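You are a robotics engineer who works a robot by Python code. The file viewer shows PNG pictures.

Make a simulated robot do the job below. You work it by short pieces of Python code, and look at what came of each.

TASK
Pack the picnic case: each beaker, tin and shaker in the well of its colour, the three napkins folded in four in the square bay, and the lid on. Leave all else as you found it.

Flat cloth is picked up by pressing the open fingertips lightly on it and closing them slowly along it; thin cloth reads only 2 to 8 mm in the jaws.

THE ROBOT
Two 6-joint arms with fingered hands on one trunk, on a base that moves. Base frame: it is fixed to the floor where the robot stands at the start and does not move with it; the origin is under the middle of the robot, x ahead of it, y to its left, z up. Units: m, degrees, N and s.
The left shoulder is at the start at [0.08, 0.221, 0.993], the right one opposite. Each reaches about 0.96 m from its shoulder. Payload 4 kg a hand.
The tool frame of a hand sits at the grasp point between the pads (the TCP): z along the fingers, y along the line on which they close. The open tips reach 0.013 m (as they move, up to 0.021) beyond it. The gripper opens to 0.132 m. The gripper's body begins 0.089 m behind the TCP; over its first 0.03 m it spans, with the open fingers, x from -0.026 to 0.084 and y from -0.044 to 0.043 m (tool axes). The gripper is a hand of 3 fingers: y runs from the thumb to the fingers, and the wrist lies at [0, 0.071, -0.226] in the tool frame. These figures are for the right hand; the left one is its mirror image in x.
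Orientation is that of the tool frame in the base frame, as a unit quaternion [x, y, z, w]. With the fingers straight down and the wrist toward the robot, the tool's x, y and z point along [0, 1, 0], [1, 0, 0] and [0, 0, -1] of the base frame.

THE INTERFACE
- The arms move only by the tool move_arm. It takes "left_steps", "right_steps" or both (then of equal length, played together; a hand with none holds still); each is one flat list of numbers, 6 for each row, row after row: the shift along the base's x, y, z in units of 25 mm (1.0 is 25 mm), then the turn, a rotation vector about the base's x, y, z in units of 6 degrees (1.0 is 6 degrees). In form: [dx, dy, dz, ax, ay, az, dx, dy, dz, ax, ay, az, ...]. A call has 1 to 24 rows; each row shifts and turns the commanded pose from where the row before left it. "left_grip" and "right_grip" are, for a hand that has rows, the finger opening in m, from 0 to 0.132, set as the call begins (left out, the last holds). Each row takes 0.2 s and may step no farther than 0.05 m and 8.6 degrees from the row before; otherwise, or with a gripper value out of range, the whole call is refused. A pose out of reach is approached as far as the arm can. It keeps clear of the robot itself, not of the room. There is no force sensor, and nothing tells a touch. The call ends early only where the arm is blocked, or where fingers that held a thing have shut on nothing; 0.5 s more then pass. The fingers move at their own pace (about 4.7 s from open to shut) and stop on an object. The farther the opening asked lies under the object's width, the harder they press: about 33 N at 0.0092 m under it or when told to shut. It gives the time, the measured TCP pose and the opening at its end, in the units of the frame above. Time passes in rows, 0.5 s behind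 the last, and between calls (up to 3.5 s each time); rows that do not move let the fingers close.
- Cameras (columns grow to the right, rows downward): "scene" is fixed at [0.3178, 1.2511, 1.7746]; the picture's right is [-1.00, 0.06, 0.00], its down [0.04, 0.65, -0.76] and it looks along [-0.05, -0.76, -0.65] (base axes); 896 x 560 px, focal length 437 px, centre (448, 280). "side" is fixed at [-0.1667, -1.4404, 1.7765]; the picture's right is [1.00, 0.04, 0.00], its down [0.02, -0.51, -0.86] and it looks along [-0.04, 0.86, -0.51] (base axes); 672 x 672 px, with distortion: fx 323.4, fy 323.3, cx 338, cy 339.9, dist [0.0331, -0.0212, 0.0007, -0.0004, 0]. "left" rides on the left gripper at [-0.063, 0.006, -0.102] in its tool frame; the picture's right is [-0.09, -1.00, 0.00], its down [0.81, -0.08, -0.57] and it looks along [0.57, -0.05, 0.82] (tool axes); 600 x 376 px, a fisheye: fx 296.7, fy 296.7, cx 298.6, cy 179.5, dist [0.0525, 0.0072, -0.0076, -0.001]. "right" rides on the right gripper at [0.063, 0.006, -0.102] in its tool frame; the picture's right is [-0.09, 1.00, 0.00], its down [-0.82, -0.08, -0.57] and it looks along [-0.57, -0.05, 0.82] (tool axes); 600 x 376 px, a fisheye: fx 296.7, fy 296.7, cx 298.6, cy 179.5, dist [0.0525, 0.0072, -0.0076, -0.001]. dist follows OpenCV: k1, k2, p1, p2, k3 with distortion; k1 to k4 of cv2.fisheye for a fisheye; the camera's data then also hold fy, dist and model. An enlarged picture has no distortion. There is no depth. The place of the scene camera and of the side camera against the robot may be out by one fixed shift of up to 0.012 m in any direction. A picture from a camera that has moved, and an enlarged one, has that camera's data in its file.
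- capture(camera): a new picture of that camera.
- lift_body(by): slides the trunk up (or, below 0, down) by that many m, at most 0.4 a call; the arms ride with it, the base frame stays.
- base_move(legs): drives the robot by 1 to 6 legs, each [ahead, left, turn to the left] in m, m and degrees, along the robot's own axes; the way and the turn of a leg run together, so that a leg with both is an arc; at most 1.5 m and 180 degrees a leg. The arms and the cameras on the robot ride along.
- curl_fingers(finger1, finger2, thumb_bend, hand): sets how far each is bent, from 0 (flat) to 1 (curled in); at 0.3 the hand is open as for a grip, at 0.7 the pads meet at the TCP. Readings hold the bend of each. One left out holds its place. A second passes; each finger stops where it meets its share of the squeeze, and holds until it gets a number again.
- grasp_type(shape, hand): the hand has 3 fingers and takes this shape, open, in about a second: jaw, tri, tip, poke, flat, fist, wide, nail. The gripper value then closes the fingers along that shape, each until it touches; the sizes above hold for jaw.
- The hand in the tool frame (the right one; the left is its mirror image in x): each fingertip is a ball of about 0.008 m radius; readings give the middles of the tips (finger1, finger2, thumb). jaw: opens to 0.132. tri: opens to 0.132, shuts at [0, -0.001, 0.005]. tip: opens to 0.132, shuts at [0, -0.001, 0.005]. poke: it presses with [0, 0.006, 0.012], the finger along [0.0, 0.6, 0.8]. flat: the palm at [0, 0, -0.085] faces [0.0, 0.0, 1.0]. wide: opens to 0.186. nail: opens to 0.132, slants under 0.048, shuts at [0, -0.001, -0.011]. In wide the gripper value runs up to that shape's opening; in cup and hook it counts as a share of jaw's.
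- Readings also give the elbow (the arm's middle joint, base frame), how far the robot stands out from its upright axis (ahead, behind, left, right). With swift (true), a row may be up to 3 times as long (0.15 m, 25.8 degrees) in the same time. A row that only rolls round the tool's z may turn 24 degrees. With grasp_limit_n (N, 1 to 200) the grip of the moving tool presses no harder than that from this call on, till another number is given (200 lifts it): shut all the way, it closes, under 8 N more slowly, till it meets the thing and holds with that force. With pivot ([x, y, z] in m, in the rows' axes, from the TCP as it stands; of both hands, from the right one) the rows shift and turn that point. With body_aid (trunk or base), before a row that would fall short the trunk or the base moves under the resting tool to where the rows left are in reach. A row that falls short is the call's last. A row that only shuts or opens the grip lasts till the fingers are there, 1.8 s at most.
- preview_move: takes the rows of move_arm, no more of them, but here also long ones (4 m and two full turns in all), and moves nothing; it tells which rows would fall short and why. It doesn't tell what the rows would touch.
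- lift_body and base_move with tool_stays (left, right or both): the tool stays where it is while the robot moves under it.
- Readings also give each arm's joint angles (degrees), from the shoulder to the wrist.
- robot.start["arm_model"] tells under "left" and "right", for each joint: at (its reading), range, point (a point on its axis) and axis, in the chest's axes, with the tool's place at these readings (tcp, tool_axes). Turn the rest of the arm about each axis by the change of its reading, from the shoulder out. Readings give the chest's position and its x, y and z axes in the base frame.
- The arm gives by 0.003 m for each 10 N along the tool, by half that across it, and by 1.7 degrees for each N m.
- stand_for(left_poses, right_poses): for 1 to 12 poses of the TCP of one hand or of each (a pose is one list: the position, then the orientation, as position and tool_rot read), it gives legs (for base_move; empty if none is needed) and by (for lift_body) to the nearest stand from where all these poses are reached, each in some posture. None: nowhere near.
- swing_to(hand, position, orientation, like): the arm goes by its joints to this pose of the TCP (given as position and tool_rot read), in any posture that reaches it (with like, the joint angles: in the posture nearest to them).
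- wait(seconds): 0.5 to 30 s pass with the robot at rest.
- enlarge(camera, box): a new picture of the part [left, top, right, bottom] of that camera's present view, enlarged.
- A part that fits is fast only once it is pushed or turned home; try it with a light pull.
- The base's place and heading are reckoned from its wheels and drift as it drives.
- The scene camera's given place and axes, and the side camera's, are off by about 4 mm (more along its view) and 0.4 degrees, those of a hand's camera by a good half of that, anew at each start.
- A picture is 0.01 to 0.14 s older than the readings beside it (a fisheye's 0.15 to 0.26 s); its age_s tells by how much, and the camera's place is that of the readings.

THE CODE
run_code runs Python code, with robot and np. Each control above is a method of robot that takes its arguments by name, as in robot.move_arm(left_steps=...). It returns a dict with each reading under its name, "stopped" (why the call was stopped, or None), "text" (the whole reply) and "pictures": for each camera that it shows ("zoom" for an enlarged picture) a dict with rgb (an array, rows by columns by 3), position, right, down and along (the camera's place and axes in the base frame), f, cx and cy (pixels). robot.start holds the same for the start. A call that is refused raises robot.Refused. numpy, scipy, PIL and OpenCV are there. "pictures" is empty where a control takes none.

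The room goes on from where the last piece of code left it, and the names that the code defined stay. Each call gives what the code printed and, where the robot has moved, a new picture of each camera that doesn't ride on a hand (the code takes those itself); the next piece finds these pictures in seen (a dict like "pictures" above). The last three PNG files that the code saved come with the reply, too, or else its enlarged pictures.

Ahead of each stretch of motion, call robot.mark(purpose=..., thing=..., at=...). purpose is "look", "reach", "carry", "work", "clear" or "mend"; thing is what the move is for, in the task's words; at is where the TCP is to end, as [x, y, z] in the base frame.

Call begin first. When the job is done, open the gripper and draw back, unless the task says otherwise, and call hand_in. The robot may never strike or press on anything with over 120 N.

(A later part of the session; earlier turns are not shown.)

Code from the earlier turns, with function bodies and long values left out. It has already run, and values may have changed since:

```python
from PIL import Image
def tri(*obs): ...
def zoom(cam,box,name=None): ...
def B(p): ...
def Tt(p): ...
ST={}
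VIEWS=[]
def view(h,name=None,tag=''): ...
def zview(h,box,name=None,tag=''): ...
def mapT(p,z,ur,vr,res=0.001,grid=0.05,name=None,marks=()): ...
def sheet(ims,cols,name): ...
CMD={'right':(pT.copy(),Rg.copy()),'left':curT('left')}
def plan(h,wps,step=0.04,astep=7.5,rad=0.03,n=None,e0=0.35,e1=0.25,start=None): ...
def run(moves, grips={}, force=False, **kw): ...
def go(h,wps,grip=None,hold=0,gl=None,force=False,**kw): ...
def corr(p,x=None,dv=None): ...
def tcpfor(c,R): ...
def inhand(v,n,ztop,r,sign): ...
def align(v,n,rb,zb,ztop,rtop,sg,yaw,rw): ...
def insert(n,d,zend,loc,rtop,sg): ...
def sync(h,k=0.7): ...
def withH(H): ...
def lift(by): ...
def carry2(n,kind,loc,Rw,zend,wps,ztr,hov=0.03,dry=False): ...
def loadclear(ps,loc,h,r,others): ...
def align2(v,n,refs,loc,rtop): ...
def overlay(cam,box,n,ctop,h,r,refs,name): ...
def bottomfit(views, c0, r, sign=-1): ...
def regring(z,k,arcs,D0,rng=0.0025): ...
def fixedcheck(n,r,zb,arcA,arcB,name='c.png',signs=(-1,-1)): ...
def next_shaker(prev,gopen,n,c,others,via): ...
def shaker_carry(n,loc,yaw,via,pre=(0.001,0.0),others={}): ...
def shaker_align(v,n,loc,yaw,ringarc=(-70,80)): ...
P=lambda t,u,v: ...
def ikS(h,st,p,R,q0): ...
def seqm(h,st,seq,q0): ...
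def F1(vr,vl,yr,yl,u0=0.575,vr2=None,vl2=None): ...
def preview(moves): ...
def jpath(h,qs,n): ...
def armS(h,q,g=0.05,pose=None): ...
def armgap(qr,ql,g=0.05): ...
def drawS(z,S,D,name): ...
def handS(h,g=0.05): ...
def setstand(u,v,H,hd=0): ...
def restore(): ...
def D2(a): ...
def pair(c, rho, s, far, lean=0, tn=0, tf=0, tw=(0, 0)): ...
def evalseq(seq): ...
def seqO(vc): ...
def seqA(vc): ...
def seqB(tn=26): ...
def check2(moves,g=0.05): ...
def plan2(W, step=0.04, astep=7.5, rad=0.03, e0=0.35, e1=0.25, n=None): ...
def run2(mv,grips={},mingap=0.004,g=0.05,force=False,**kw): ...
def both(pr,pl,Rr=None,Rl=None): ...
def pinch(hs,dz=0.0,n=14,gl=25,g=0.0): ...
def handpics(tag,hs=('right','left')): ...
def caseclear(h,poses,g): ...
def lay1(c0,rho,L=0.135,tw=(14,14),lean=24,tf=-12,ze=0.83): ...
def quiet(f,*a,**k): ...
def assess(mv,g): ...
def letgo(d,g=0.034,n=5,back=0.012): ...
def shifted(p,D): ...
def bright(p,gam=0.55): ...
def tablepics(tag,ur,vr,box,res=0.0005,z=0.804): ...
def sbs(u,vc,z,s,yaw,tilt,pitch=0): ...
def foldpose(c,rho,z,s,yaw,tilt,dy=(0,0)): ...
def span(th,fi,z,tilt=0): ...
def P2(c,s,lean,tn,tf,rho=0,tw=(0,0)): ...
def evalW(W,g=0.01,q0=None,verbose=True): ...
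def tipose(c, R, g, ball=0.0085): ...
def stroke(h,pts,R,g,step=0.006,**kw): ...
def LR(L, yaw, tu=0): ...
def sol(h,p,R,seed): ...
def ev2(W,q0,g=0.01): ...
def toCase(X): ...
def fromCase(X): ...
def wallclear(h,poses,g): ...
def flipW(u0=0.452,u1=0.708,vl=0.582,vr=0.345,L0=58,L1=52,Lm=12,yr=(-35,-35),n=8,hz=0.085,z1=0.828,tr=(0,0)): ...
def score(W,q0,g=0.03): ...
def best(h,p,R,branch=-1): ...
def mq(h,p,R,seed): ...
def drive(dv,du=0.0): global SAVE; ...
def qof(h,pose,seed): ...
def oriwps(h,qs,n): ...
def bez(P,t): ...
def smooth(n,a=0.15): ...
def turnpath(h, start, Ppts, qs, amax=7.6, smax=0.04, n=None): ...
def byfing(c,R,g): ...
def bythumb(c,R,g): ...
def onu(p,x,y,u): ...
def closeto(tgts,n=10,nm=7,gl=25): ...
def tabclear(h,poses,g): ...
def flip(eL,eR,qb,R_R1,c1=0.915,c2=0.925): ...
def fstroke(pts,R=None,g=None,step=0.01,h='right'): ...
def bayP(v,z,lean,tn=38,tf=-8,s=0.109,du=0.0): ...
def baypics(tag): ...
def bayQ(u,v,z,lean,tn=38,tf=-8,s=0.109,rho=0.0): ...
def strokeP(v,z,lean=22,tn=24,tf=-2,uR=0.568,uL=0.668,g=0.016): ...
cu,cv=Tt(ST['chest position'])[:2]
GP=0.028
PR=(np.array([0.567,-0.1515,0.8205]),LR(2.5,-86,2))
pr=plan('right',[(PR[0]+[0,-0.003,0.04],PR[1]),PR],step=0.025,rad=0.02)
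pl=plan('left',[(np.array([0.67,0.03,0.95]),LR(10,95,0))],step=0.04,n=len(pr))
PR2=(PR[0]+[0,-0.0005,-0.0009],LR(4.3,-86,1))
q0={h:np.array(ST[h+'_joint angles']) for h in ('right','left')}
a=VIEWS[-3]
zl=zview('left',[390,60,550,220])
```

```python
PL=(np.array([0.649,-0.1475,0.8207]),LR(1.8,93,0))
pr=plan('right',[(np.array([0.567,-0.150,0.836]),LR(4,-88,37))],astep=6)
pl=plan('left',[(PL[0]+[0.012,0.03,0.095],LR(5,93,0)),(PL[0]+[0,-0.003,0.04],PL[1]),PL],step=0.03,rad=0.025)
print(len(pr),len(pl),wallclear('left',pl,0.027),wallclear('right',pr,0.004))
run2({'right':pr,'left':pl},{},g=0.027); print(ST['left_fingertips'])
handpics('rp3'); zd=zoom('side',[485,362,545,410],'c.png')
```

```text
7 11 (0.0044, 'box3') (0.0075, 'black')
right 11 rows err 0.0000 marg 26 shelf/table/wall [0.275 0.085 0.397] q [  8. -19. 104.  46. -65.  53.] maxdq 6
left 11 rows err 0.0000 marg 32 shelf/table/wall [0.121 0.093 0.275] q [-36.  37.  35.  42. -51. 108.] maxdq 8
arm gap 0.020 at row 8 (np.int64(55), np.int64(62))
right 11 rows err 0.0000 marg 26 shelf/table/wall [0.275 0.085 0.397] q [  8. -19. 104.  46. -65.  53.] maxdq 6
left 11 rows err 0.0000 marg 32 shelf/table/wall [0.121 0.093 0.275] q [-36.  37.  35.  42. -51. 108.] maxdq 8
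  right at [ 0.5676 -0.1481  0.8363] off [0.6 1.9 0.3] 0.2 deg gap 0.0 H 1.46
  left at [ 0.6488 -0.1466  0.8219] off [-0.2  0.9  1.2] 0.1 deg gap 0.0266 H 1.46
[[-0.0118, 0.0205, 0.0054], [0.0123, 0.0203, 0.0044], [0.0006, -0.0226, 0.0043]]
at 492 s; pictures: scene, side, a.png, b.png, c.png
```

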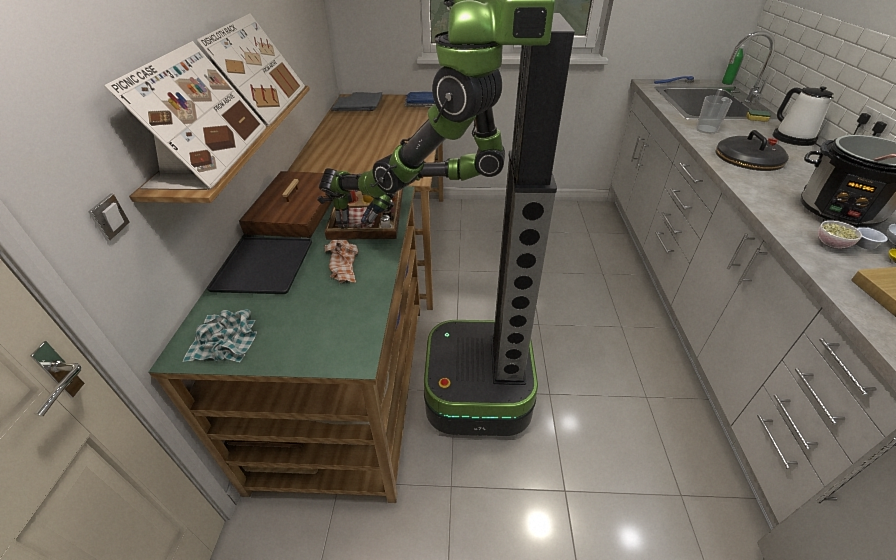

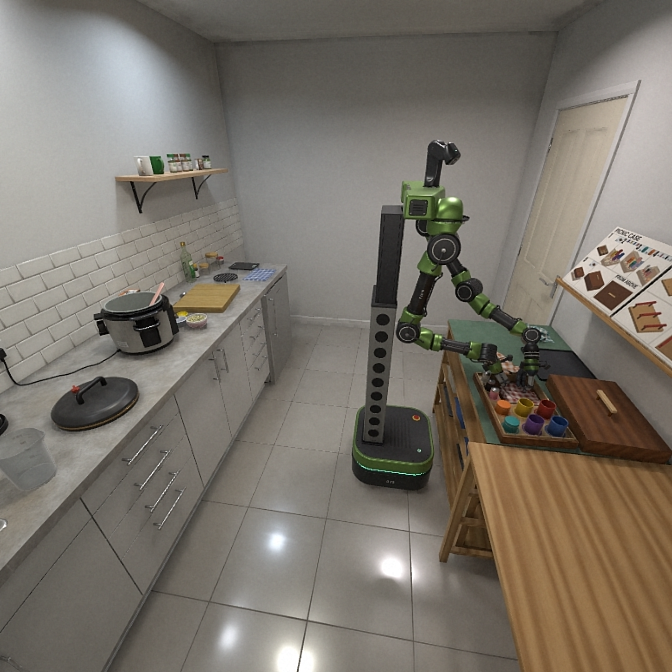

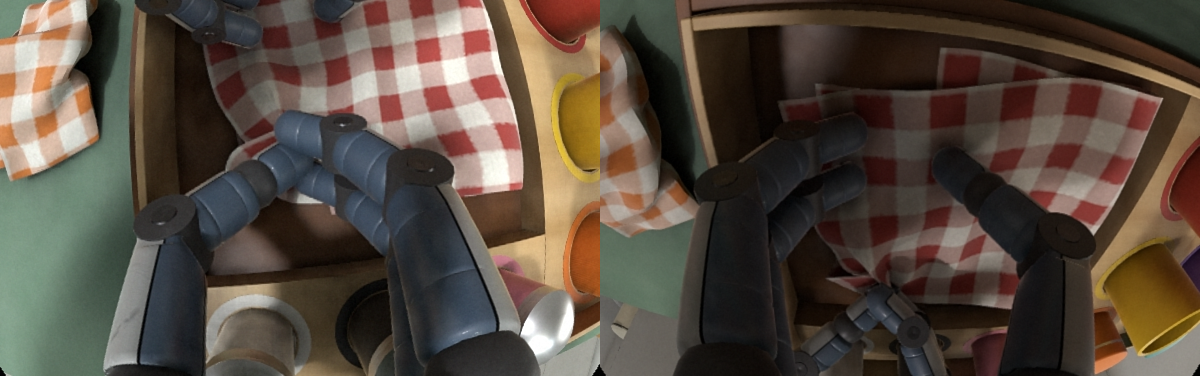

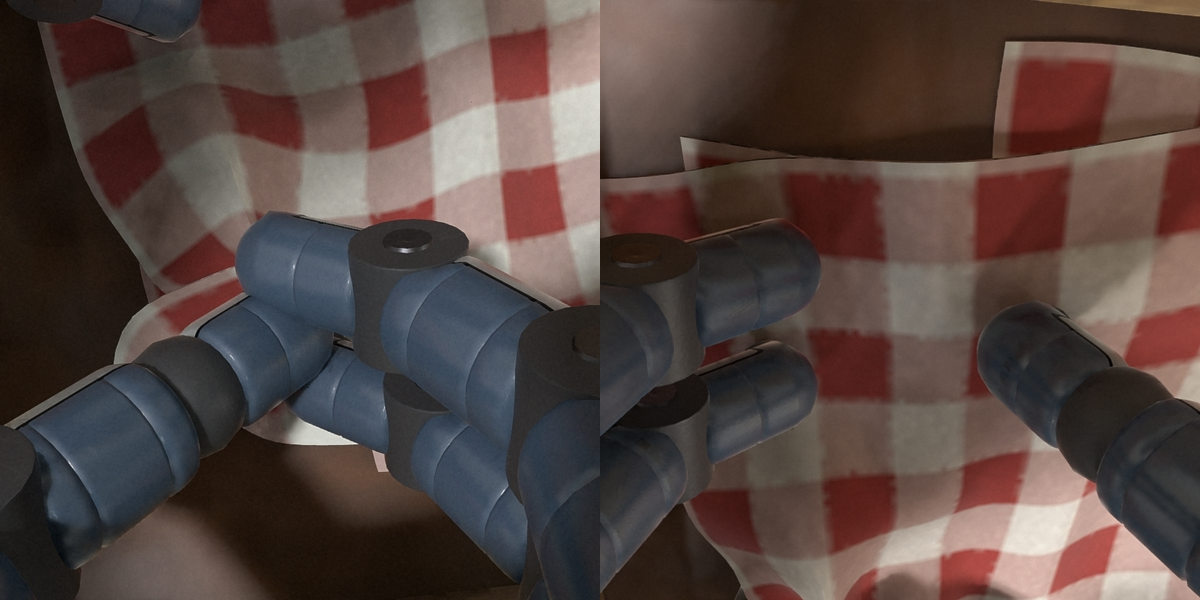

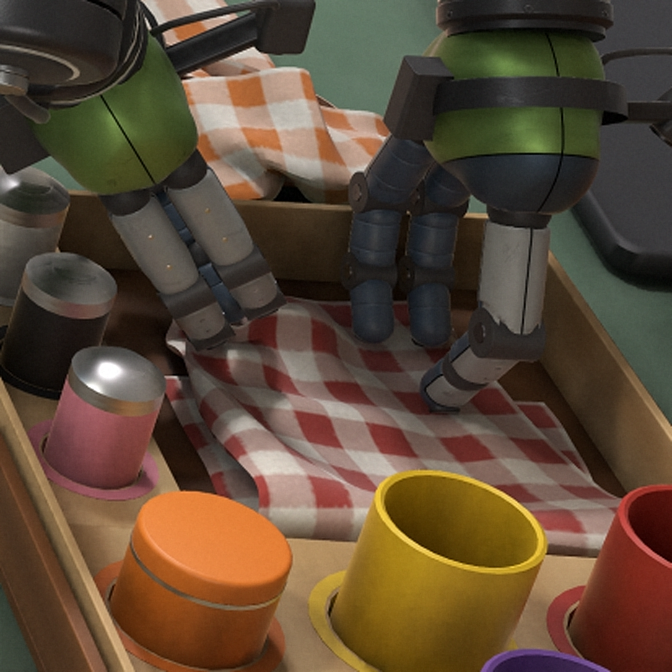

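```python
PL2=(PL[0]+[0,0,-0.0011],PL[1])
run({'left':[PL2,PL2]},{},force=True); print(ST['left_fingertips'])
pinch(['left'],n=9)
mv=plan2([{'right':(np.array([0.568,-0.158,0.858]),LR(4,-88,37)),'left':(np.array([0.652,-0.153,0.856]),LR(4,93,0))}],step=0.012)
run2(mv,{},g=0.004,force=True)
handpics('rp4'); zd=zoom('side',[485,362,545,410],'c.png')
```

```text
left 2 rows err 0.0000 marg 32 shelf/table/wall [0.18  0.092 0.294] q [-36.  38.  34.  42. -51. 107.] maxdq 0
  left at [ 0.649  -0.1468  0.8218] off [-0.   0.7  2.2] 0.2 deg gap 0.0279 H 1.46
[[-0.0118, 0.0205, 0.0054], [0.0123, 0.0203, 0.0044], [0.0006, -0.0226, 0.0043]]
left gap 0.0 [[-0.0117, 0.0055, 0.0055], [0.0122, 0.0062, 0.0039], [-0.0004, -0.0045, 0.0025]] [ 0.6498 -0.147   0.8217] off [0.8 0.5 2.1]
right 6 rows err 0.0001 marg 40 shelf/table/wall [0.32  0.087 0.453] q [  9. -19. 107.  45. -68.  54.] maxdq 1
left 6 rows err 0.0001 marg 34 shelf/table/wall [0.164 0.096 0.291] q [-36.  34.  46.  41. -57. 113.] maxdq 3
arm gap 0.022 at row 2 (np.int64(55), np.int64(63))
right 6 rows err 0.0001 marg 40 shelf/table/wall [0.32  0.087 0.453] q [  9. -19. 107.  45. -68.  54.] maxdq 1
left 6 rows err 0.0001 marg 34 shelf/table/wall [0.164 0.096 0.291] q [-36.  34.  46.  41. -57. 113.] maxdq 3
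  right at [ 0.5684 -0.1562  0.8578] off [ 0.4  1.8 -0.2] 0.2 deg gap 0.0 H 1.4599
  left at [ 0.6516 -0.1518  0.8552] off [-0.4  1.2 -0.8] 0.3 deg gap 0.0 H 1.4599
at 498 s; pictures: scene, side, a.png, b.png, c.png
```

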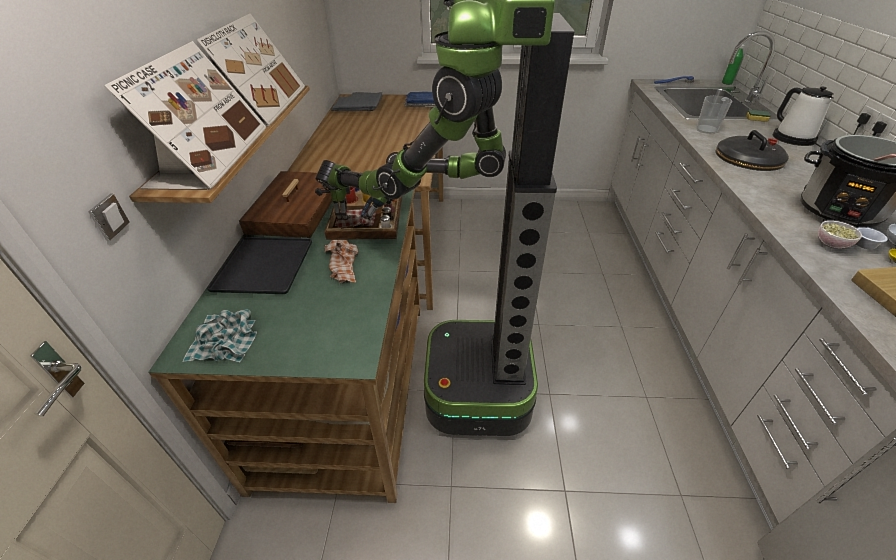

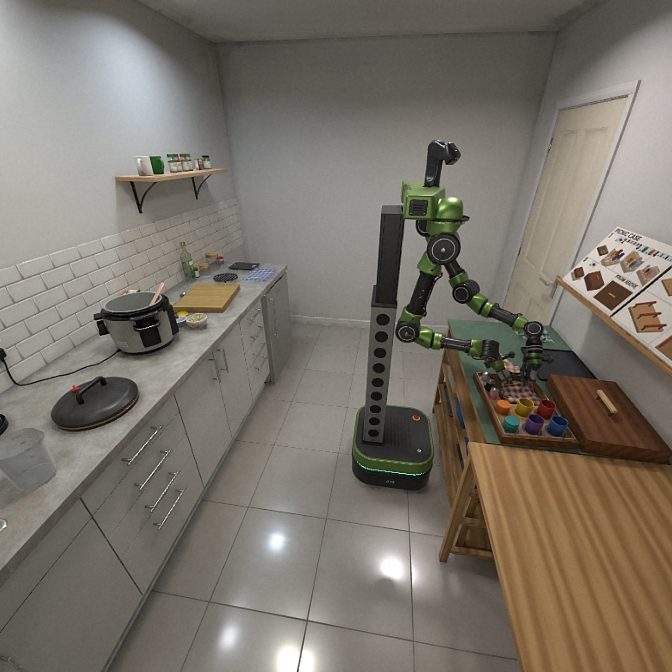

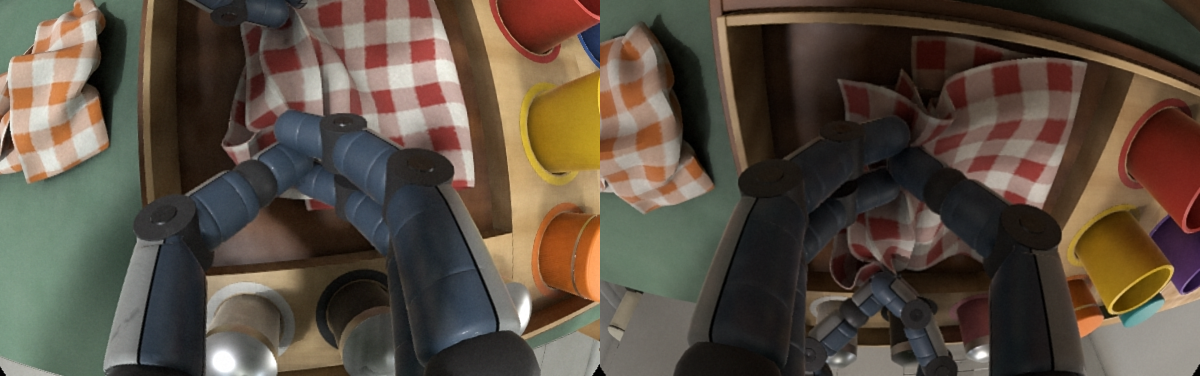

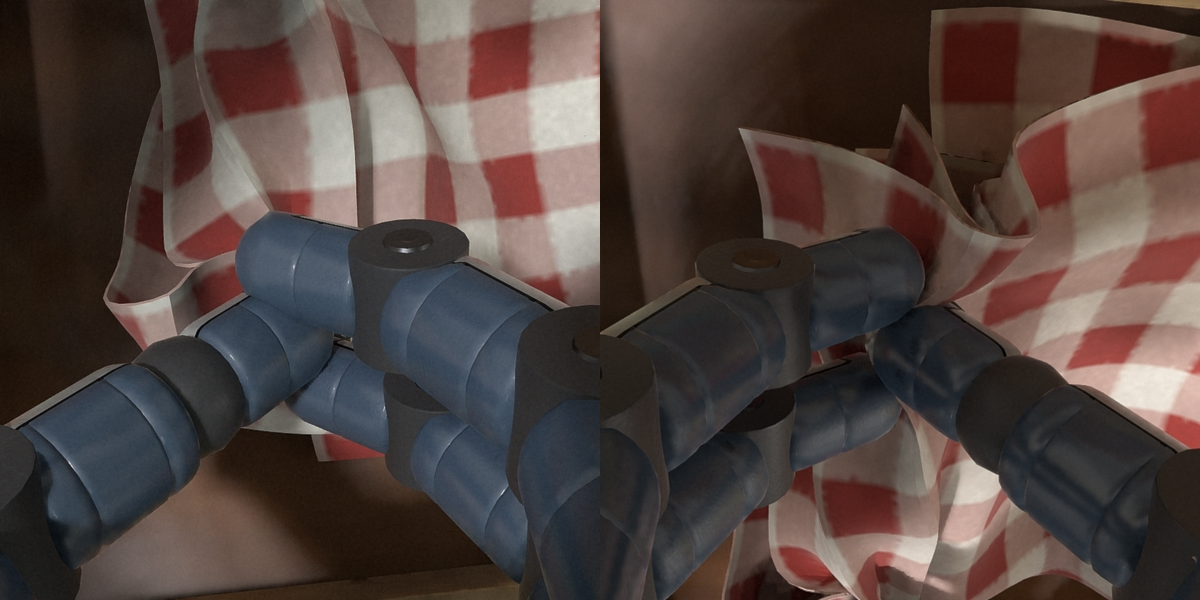

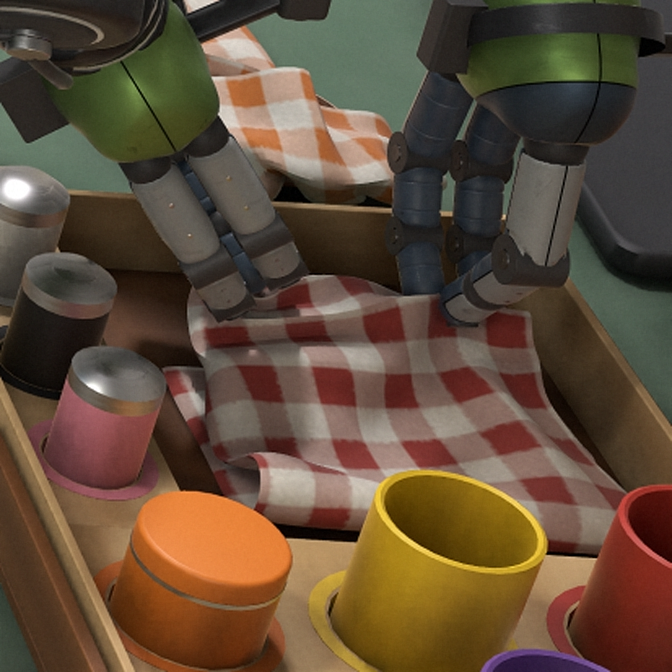

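```python
def bayR(u,v,z,lean=5,s=0.086,tn=37,tf=0,rho=2.7): return P2([u,v,z],s,lean,tn,tf,rho=rho)
robot.mark(purpose='mend',thing='red napkin',at=B(np.array([0.655,-0.157,0.83])).tolist())
mv=plan2([bayR(0.612,-0.19,0.93),bayR(0.615,-0.17,1.02),bayR(0.625,-0.12,1.062)],step=0.035,rad=0.04)
run2(mv,{},g=0.004)
lift(0.04); SAVE={k:ST[k] for k in ('chest position','chest axes')}
A=[view(h,None,'hang3') for h in ('right','left')]; sheet([Image.fromarray(a['rgb']) for a in A],2,'a.png')
zd=zoom('side',[470,300,590,420],'c.png'); zs=zoom('scene',[290,150,420,240],'b.png')
```

```text
right 9 rows err 0.0000 marg 11 shelf/table/wall [0.25  0.121 0.439] q [  2. -12. 136.  38. -92.  84.] maxdq 6
left 9 rows err 0.0000 marg 28 shelf/table/wall [0.087 0.142 0.276] q [-32.  33.  82.  36. -87. 131.] maxdq 6
arm gap 0.023 at row 0 (np.int64(55), np.int64(63))
right 9 rows err 0.0000 marg 11 shelf/table/wall [0.25  0.121 0.439] q [  2. -12. 136.  38. -92.  84.] maxdq 6
left 9 rows err 0.0000 marg 28 shelf/table/wall [0.087 0.142 0.276] q [-32.  33.  82.  36. -87. 131.] maxdq 6
  right at [ 0.5825 -0.1204  1.0622] off [0.4 1.7 0.2] 0.2 deg gap 0.0 H 1.4599
  left at [ 0.6677 -0.1169  1.0622] off [-0.3  1.   0.2] 0.2 deg gap 0.0 H 1.4599
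right off [1.2 1.6 0.3]
left off [0.6 0.9 0.1]
at 503 s; pictures: scene, side, a.png, c.png, b.png
```

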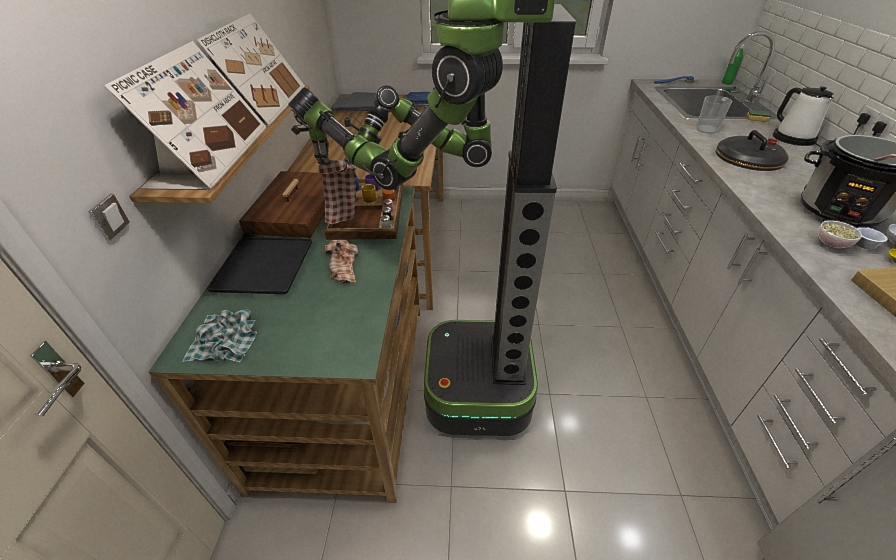

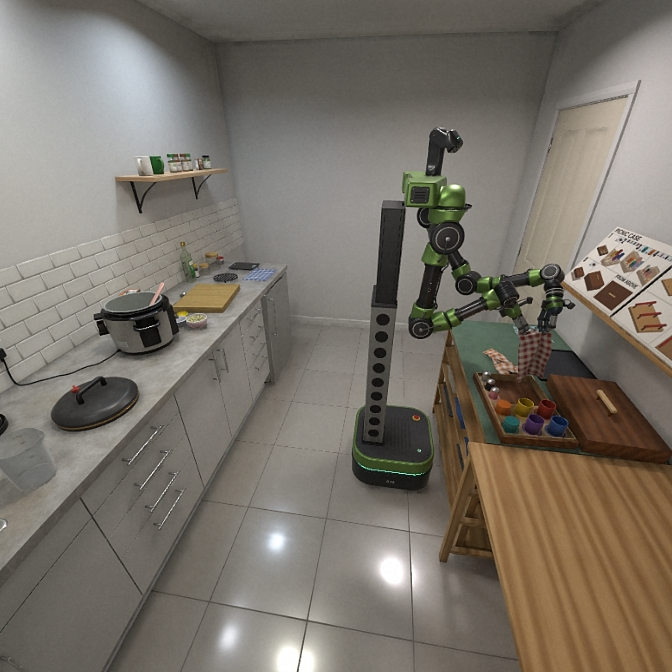

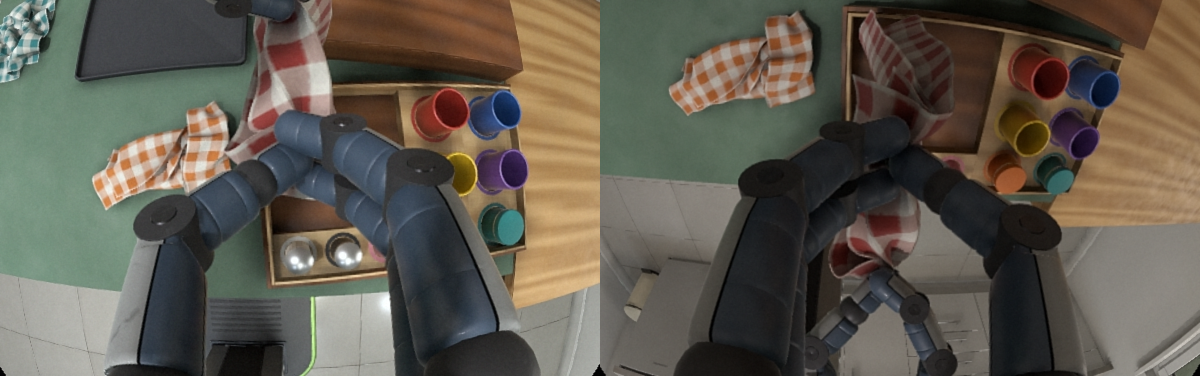

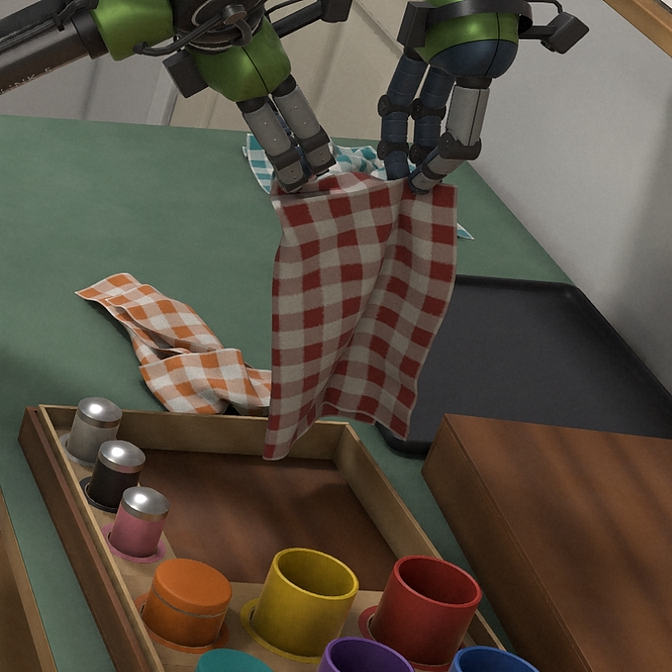

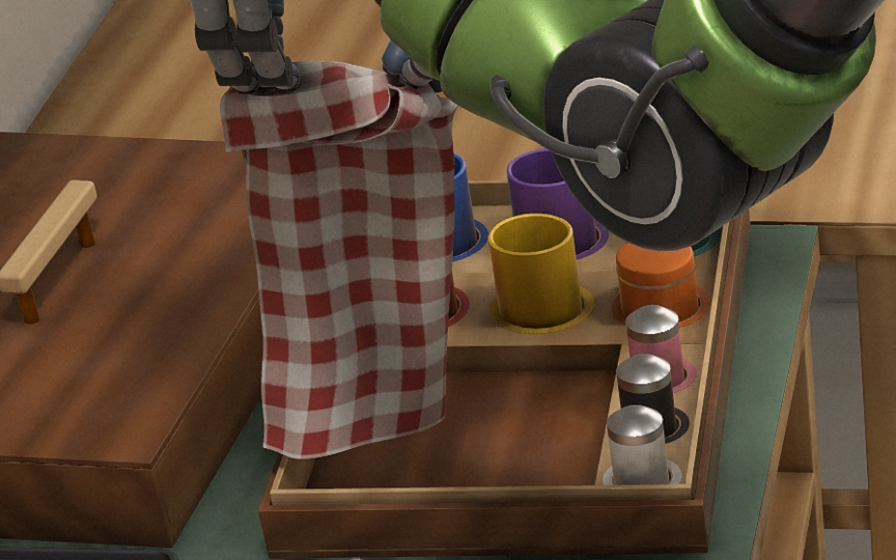

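```python
for a,b in (((265,458),(445,420)),((408,438),(265,447))):
    X,e=tri((zd,*a),(zs,*b)); print(Tt(X).round(4),e)
# reference: case rim corners and the fingertips in the same two pictures
for a,b in (((349,423),(272,490)),((39,405),(692,487))):
    X,e=tri((zd,*a),(zs,*b)); print('rim',Tt(X).round(4),e)
print(CMD['right'][0],CMD['left'][0])
z1=zview('left',[220,0,380,160],'a.png')
```

```text
[ 0.6128 -0.152   0.8524] [0.0074, 0.0074]
[ 0.7245 -0.1194  0.8567] [0.0158, 0.0158]
rim [ 0.7042 -0.0809  0.8455] [0.0067, 0.0067]
rim [ 0.4498 -0.0916  0.846 ] [0.0064, 0.0064]
[ 0.582  -0.122   1.1016] [ 0.668  -0.118   1.1016]
at 503 s; pictures: a.png
```

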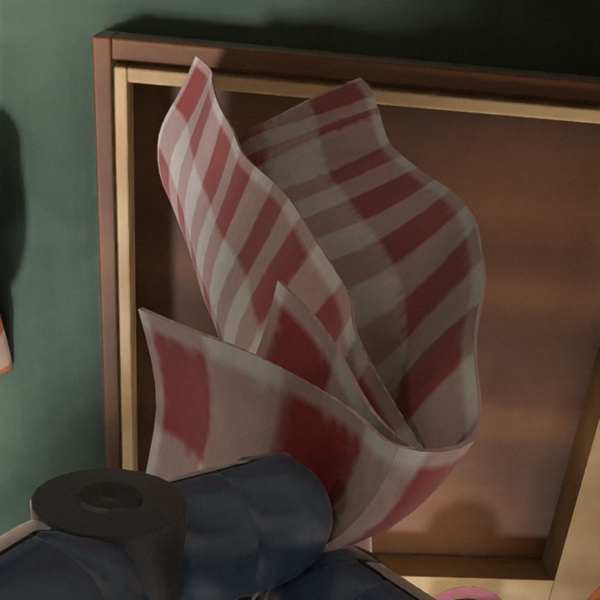

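```python
def bayS(u,v,z,d=(0,0,-0.012),**k):
    w=bayR(u,v,z,**k); d=np.array(d,float)
    return {'right':(w['right'][0]-d/2,w['right'][1]),'left':(w['left'][0]+d/2,w['left'][1])}
mv=plan2([bayS(0.612,-0.035,1.10,tn=40),bayS(0.606,-0.045,1.068,tn=40),bayS(0.606,-0.11,1.033,d=(0,0.003,-0.011),tn=40),bayS(0.608,-0.178,1.012,d=(0,0.005,-0.010),tn=40)],step=0.025,rad=0.015)
run2(mv,{},g=0.004)
lift(-0.04); SAVE={k:ST[k] for k in ('chest position','chest axes')}
A,zs,zd=baypics('lay7')
```

```text
right 13 rows err 0.0000 marg 9 shelf/table/wall [0.253 0.262 0.442] q [ 16. -20. 127.  46. -85.  60.] maxdq 5
left 13 rows err 0.0001 marg 22 shelf/table/wall [0.089 0.279 0.278] q [-37.  33.  66.  35. -71. 126.] maxdq 4
arm gap 0.025 at row 0 (np.int64(55), np.int64(63))
right 13 rows err 0.0000 marg 9 shelf/table/wall [0.253 0.262 0.442] q [ 16. -20. 127.  46. -85.  60.] maxdq 5
left 13 rows err 0.0001 marg 22 shelf/table/wall [0.089 0.279 0.278] q [-37.  33.  66.  35. -71. 126.] maxdq 4
  right at [ 0.5662 -0.1802  1.0177] off [1.2 2.3 0.7] 0.2 deg gap 0.0 H 1.4995
  left at [ 0.6511 -0.1728  1.0074] off [0.2 0.7 0.4] 0.1 deg gap 0.0 H 1.4995
right off [0.4 2.2 0.8]
left off [-0.1  1.1  0.5]
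at 507 s; pictures: scene, side, a.png, b.png, c.png
```

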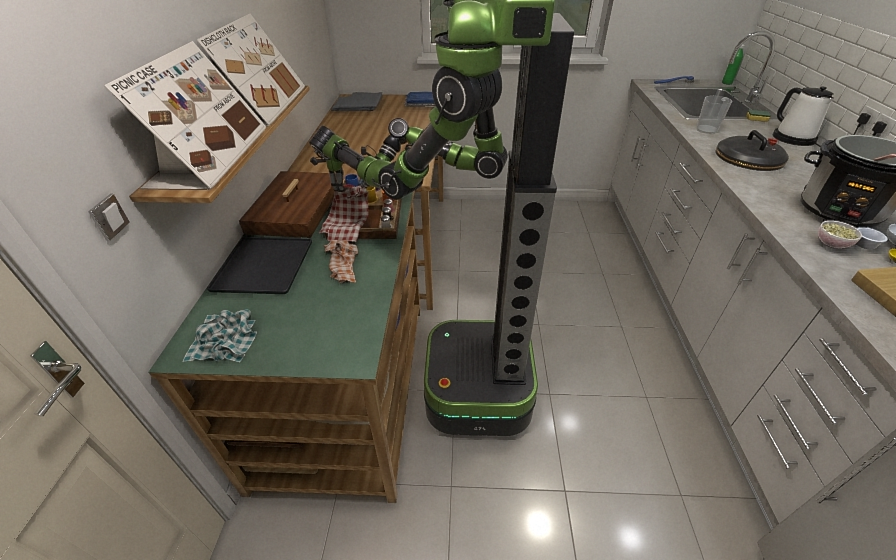

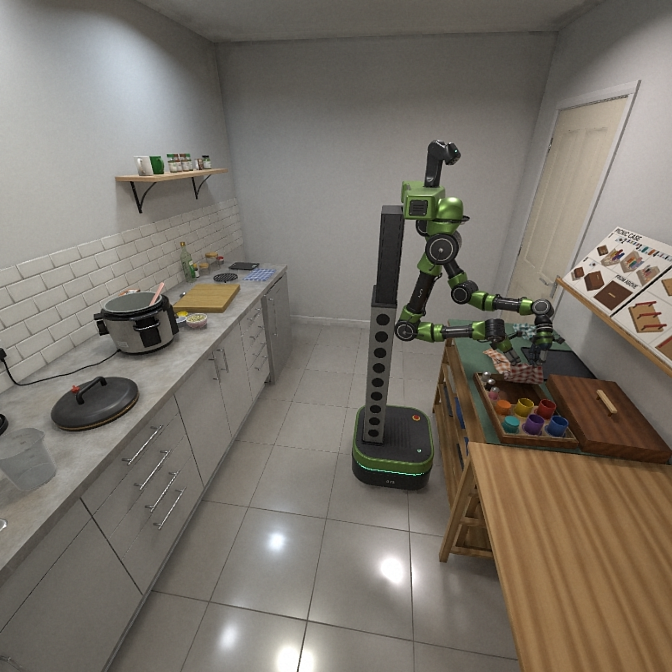

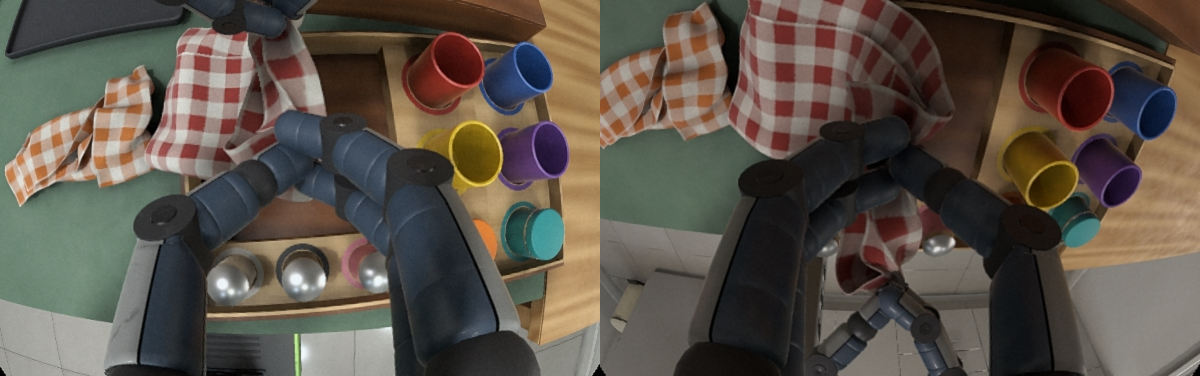

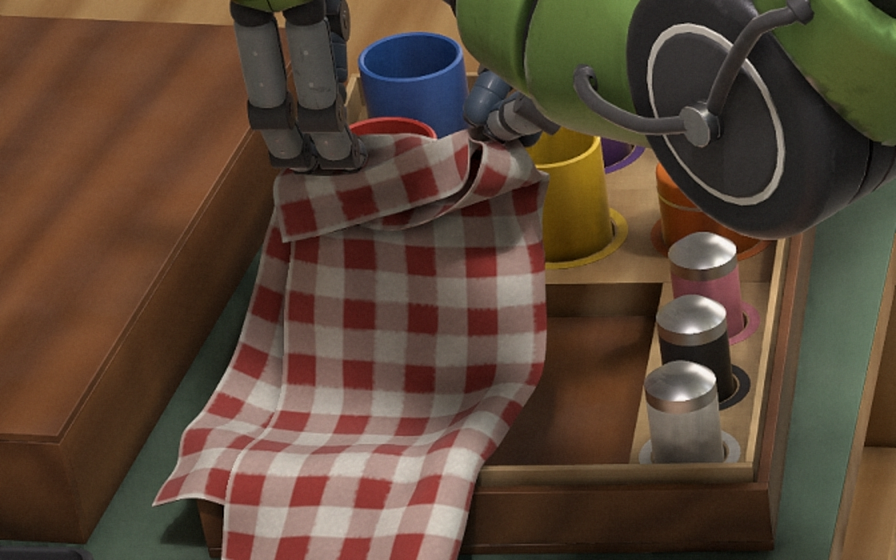

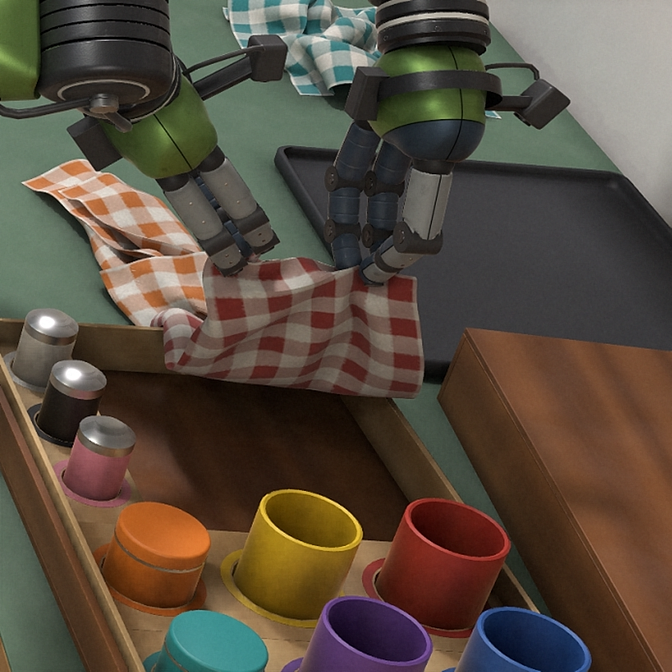

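```python
zs=zoom('scene',[310,185,390,255],'a.png')
sheet([mapT(corr(a),0.843,(0.52,0.78),(-0.26,0.0),res=0.00044) for a in A],2,'b.png')
z1=zview('left',[100,0,380,200],'c.png')
```

```text
at 507 s; pictures: a.png, b.png, c.png
```

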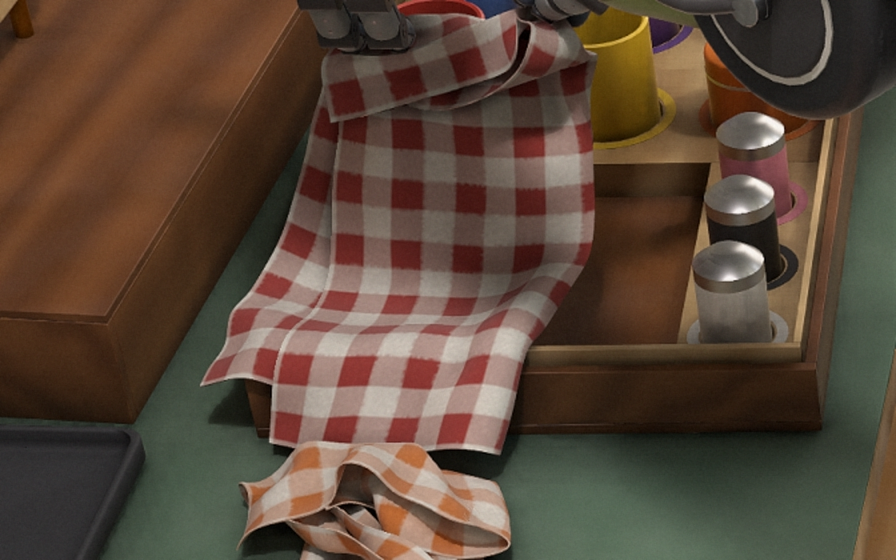

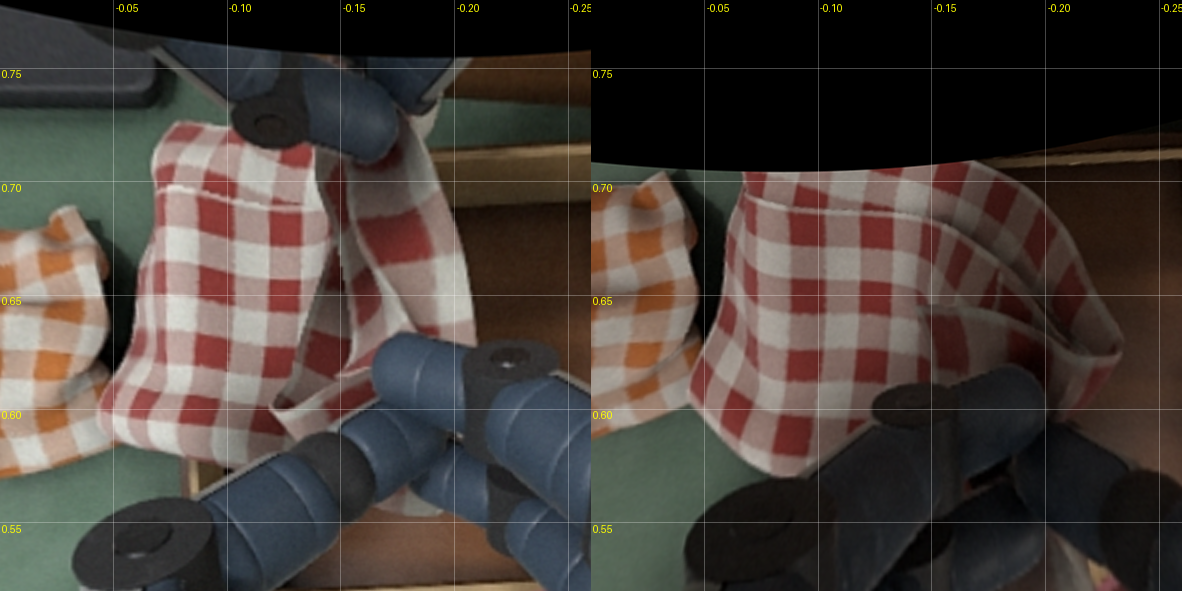

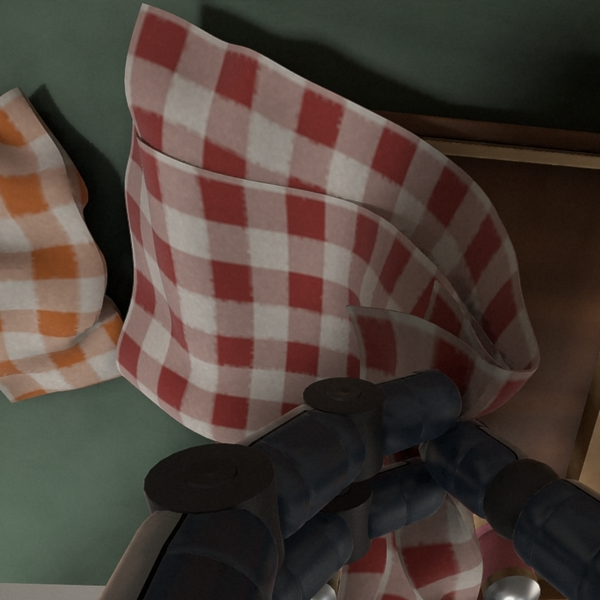

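```python
lift(0.06); SAVE={k:ST[k] for k in ('chest position','chest axes')}
mv=plan2([bayS(0.606,-0.12,1.10,s=0.09,tn=40),bayS(0.606,-0.045,1.125,s=0.092,tn=40)],step=0.025,rad=0.03)
run2(mv,{},g=0.004)
def hangpics():
    A=[view(h,None,'hang') for h in ('right','left')]; z1=zview('left',[200,0,400,200],tag='hang')
    sheet([Image.fromarray(A[0]['rgb']),Image.fromarray(z1['rgb']).resize((376,376))],2,'a.png')
    zd=zoom('side',[465,290,585,410],'c.png'); zs=zoom('scene',[280,150,420,255],'b.png'); return A,z1,zs,zd
A,z1,zs,zd=hangpics()
```

```text
right off [ 0.4  2.1 -0.1]
left off [-0.2  1.  -0.4]
right 9 rows err 0.0000 marg 8 shelf/table/wall [0.274 0.291 0.463] q [-16. -15. 139.  27. -81.  94.] maxdq 6
left 9 rows err 0.0001 marg 21 shelf/table/wall [0.103 0.307 0.292] q [-25.  26.  94.  39. -94. 130.] maxdq 5
arm gap 0.032 at row 0 (np.int64(55), np.int64(63))
right 9 rows err 0.0000 marg 8 shelf/table/wall [0.274 0.291 0.463] q [-16. -15. 139.  27. -81.  94.] maxdq 6
left 9 rows err 0.0001 marg 21 shelf/table/wall [0.103 0.307 0.292] q [-25.  26.  94.  39. -94. 130.] maxdq 5
  right at [ 0.5609 -0.0447  1.1315] off [0.9 2.5 0.5] 0.1 deg gap 0.0 H 1.5194
  left at [ 0.6519 -0.0414  1.1195] off [-0.1  1.4  0.5] 0.2 deg gap 0.0 H 1.5194
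at 513 s; pictures: scene, side, a.png, c.png, b.png
```

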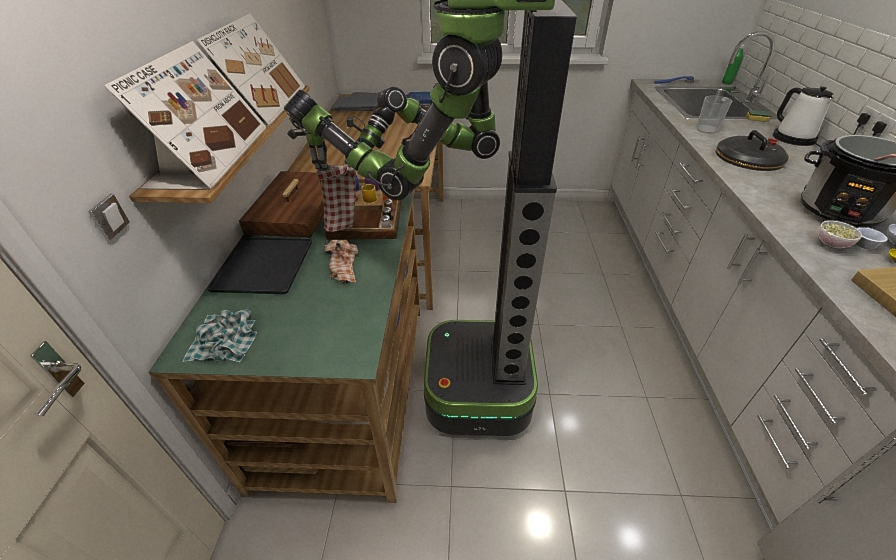

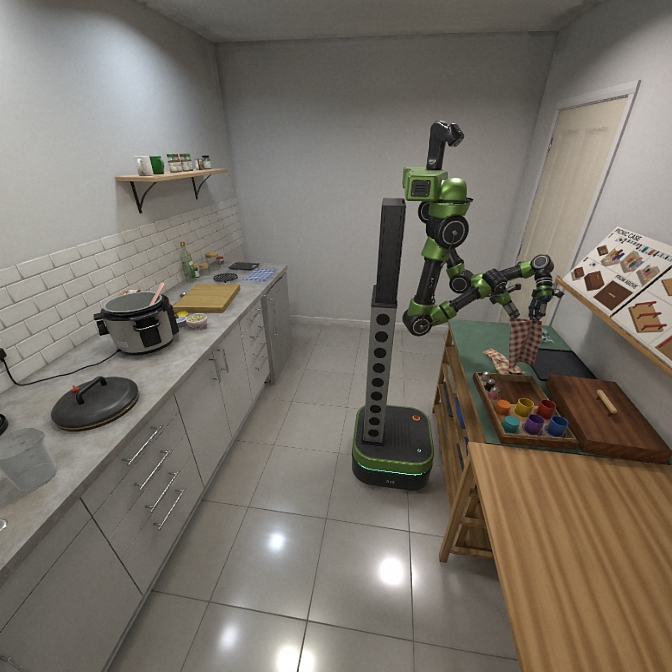

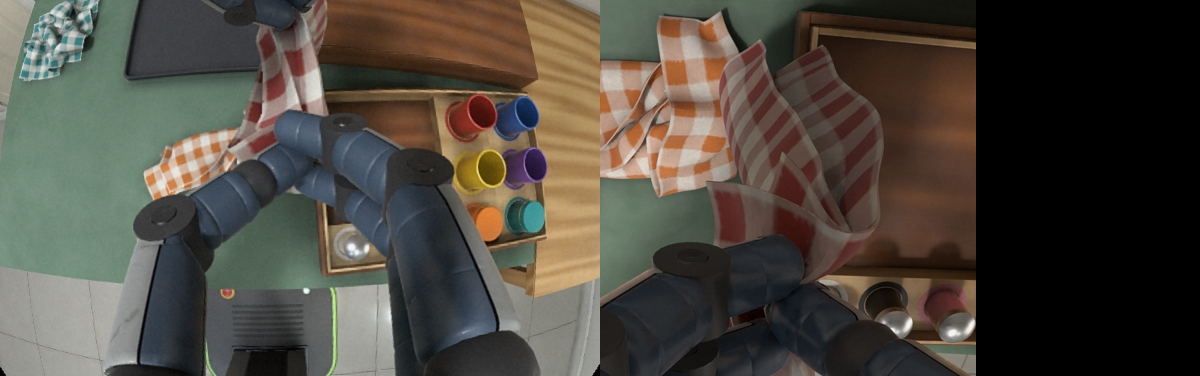

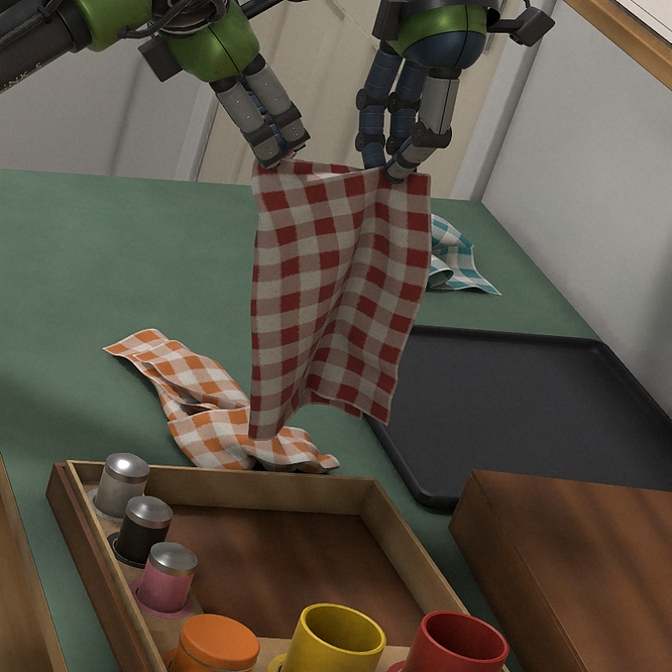

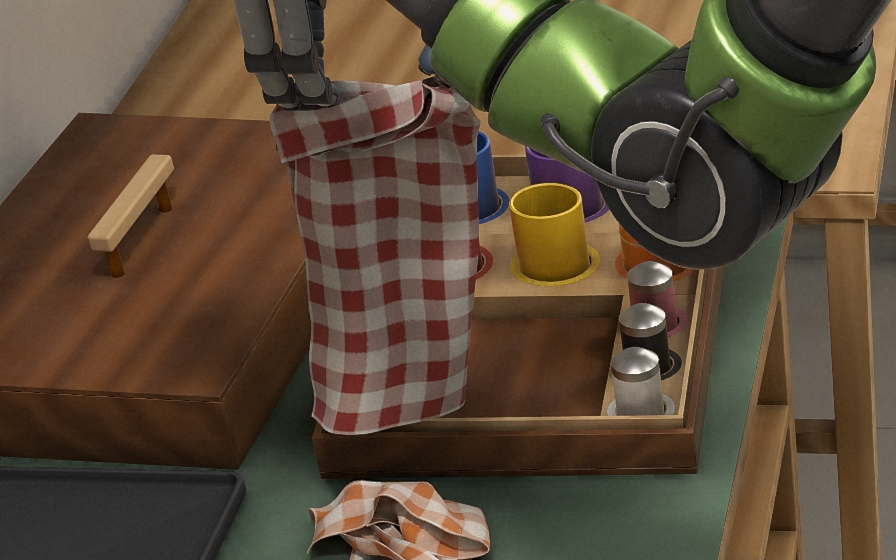

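```python
def bayT(u,v,z,lr=-18,ll=24,tn=10,tf=0,s=0.092,d=(0,0,-0.006),yr=-87,yl=93):
    c=np.array([u,v,z]); e=np.array([np.cos(np.radians(2.7)),np.sin(np.radians(2.7)),0])*s/2+np.array(d)/2
    return {'right':(c-e,LR(lr,yr,tn)),'left':(c+e,LR(ll,yl,-tf))}
q0={h:np.array(ST[h+'_joint angles']) for h in ('right','left')}
for kw in (dict(),dict(lr=-10,ll=30,tn=14),dict(lr=-22,ll=30,tn=10),dict(lr=-5,ll=35,tn=16,yr=-100),dict(lr=20,ll=-18,tn=12),dict(lr=28,ll=-15,tn=12,yr=-75)):
    print(kw); setstand(cu,cv,1.52,0.6); q=ev2([bayT(0.61,-0.045,1.12,**kw),bayT(0.61,-0.178,1.03,**kw)],q0,0.004)
    setstand(cu,cv,1.46,0.6); ev2([bayT(0.612,-0.268,0.94,**kw)],q,0.004)
restore()
```

```text
{}
r e0.000 m11 [2, 1, 125, 61, -104, 111] c[0.21, 0.31, 0.4] l e0.000 m30 [-18, 21, 94, 58, -85, 123] c[0.1, 0.31, 0.29] gap 0.036 55 45
r e0.000 m2 [23, -1, 110, 63, -113, 87] c[0.21, 0.3, 0.4] l e0.000 m51 [-32, 27, 69, 57, -64, 113] c[0.11, 0.29, 0.29] gap 0.036 55 45
r e0.032 m0 [34, 5, 98, 61, -115, 76] c[0.23, 0.21, 0.39] l e0.000 m40 [-39, 40, 43, 62, -51, 104] c[0.14, 0.2, 0.29] gap 0.035 0 0
{'lr': -10, 'll': 30, 'tn': 14}
r e0.000 m11 [-3, 0, 129, 50, -103, 110] c[0.22, 0.32, 0.41] l e0.000 m32 [-16, 19, 93, 64, -82, 119] c[0.1, 0.31, 0.29] gap 0.039 55 45
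r e0.000 m5 [19, -4, 116, 55, -109, 85] c[0.22, 0.3, 0.41] l e0.000 m52 [-30, 26, 68, 65, -62, 108] c[0.11, 0.28, 0.29] gap 0.039 55 45
r e0.005 m0 [32, 1, 105, 54, -115, 72] c[0.24, 0.21, 0.4] l e0.000 m40 [-38, 38, 43, 72, -50, 96] c[0.14, 0.19, 0.29] gap 0.039 55 45
{'lr': -22, 'll': 30, 'tn': 10}
r e0.000 m12 [4, 0, 124, 65, -102, 110] c[0.21, 0.32, 0.4] l e0.000 m32 [-16, 19, 93, 64, -82, 119] c[0.1, 0.31, 0.29] gap 0.046 55 42
r e0.000 m1 [25, 0, 108, 67, -113, 87] c[0.21, 0.3, 0.4] l e0.000 m52 [-30, 26, 68, 65, -62, 108] c[0.11, 0.28, 0.29] gap 0.046 55 42
r e0.037 m0 [36, 6, 95, 65, -115, 76] c[0.22, 0.21, 0.38] l e0.000 m40 [-38, 38, 43, 72, -50, 96] c[0.14, 0.19, 0.29] gap 0.033 0 0
{'lr': -5, 'll': 35, 'tn': 16, 'yr': -100}
r e0.000 m14 [-7, -3, 132, 40, -95, 119] c[0.23, 0.32, 0.41] l e0.000 m34 [-15, 18, 92, 70, -81, 116] c[0.1, 0.31, 0.29] gap 0.051 41 61
r e0.000 m16 [17, -8, 120, 50, -99, 93] c[0.22, 0.3, 0.41] l e0.000 m53 [-29, 25, 67, 72, -62, 103] c[0.11, 0.28, 0.29] gap 0.051 41 61
r e0.000 m9 [31, -3, 110, 52, -106, 80] c[0.25, 0.21, 0.41] l e0.000 m39 [-37, 37, 42, 80, -51, 90] c[0.15, 0.19, 0.29] gap 0.051 41 61
{'lr': 20, 'll': -18, 'tn': 12}
r e0.008 m0 [-22, 7, 125, 18, -115, 114] c[0.21, 0.31, 0.4] l e0.000 m12 [-34, 34, 83, 18, -102, 132] c[0.1, 0.36, 0.29] gap -0.041 67 74
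r e0.000 m7 [0, -4, 121, 21, -108, 90] c[0.22, 0.3, 0.4] l e0.000 m38 [-44, 48, 42, 15, -74, 134] c[0.1, 0.29, 0.29] gap -0.011 69 75
r e0.000 m7 [15, -4, 115, 23, -108, 75] c[0.24, 0.21, 0.4] l e0.053 m5 [-49, 64, 8, 14, -55, 135] c[0.15, 0.22, 0.31] gap -0.025 57 49
{'lr': 28, 'll': -15, 'tn': 12, 'yr': -75}
r e0.074 m0 [-26, 11, 120, 12, -115, 105] c[0.2, 0.3, 0.38] l e0.000 m13 [-33, 33, 85, 20, -101, 132] c[0.1, 0.35, 0.29] gap -0.059 66 75
r e0.000 m0 [-6, -1, 118, 11, -115, 83] c[0.22, 0.29, 0.4] l e0.000 m38 [-43, 46, 47, 18, -74, 133] c[0.1, 0.3, 0.29] gap -0.039 69 75
r e0.000 m2 [8, -2, 114, 11, -113, 67] c[0.25, 0.2, 0.4] l e0.043 m17 [-48, 59, 19, 16, -59, 135] c[0.14, 0.22, 0.31] gap -0.031 69 77
at 513 s; pictures: none, as the robot has not moved
```

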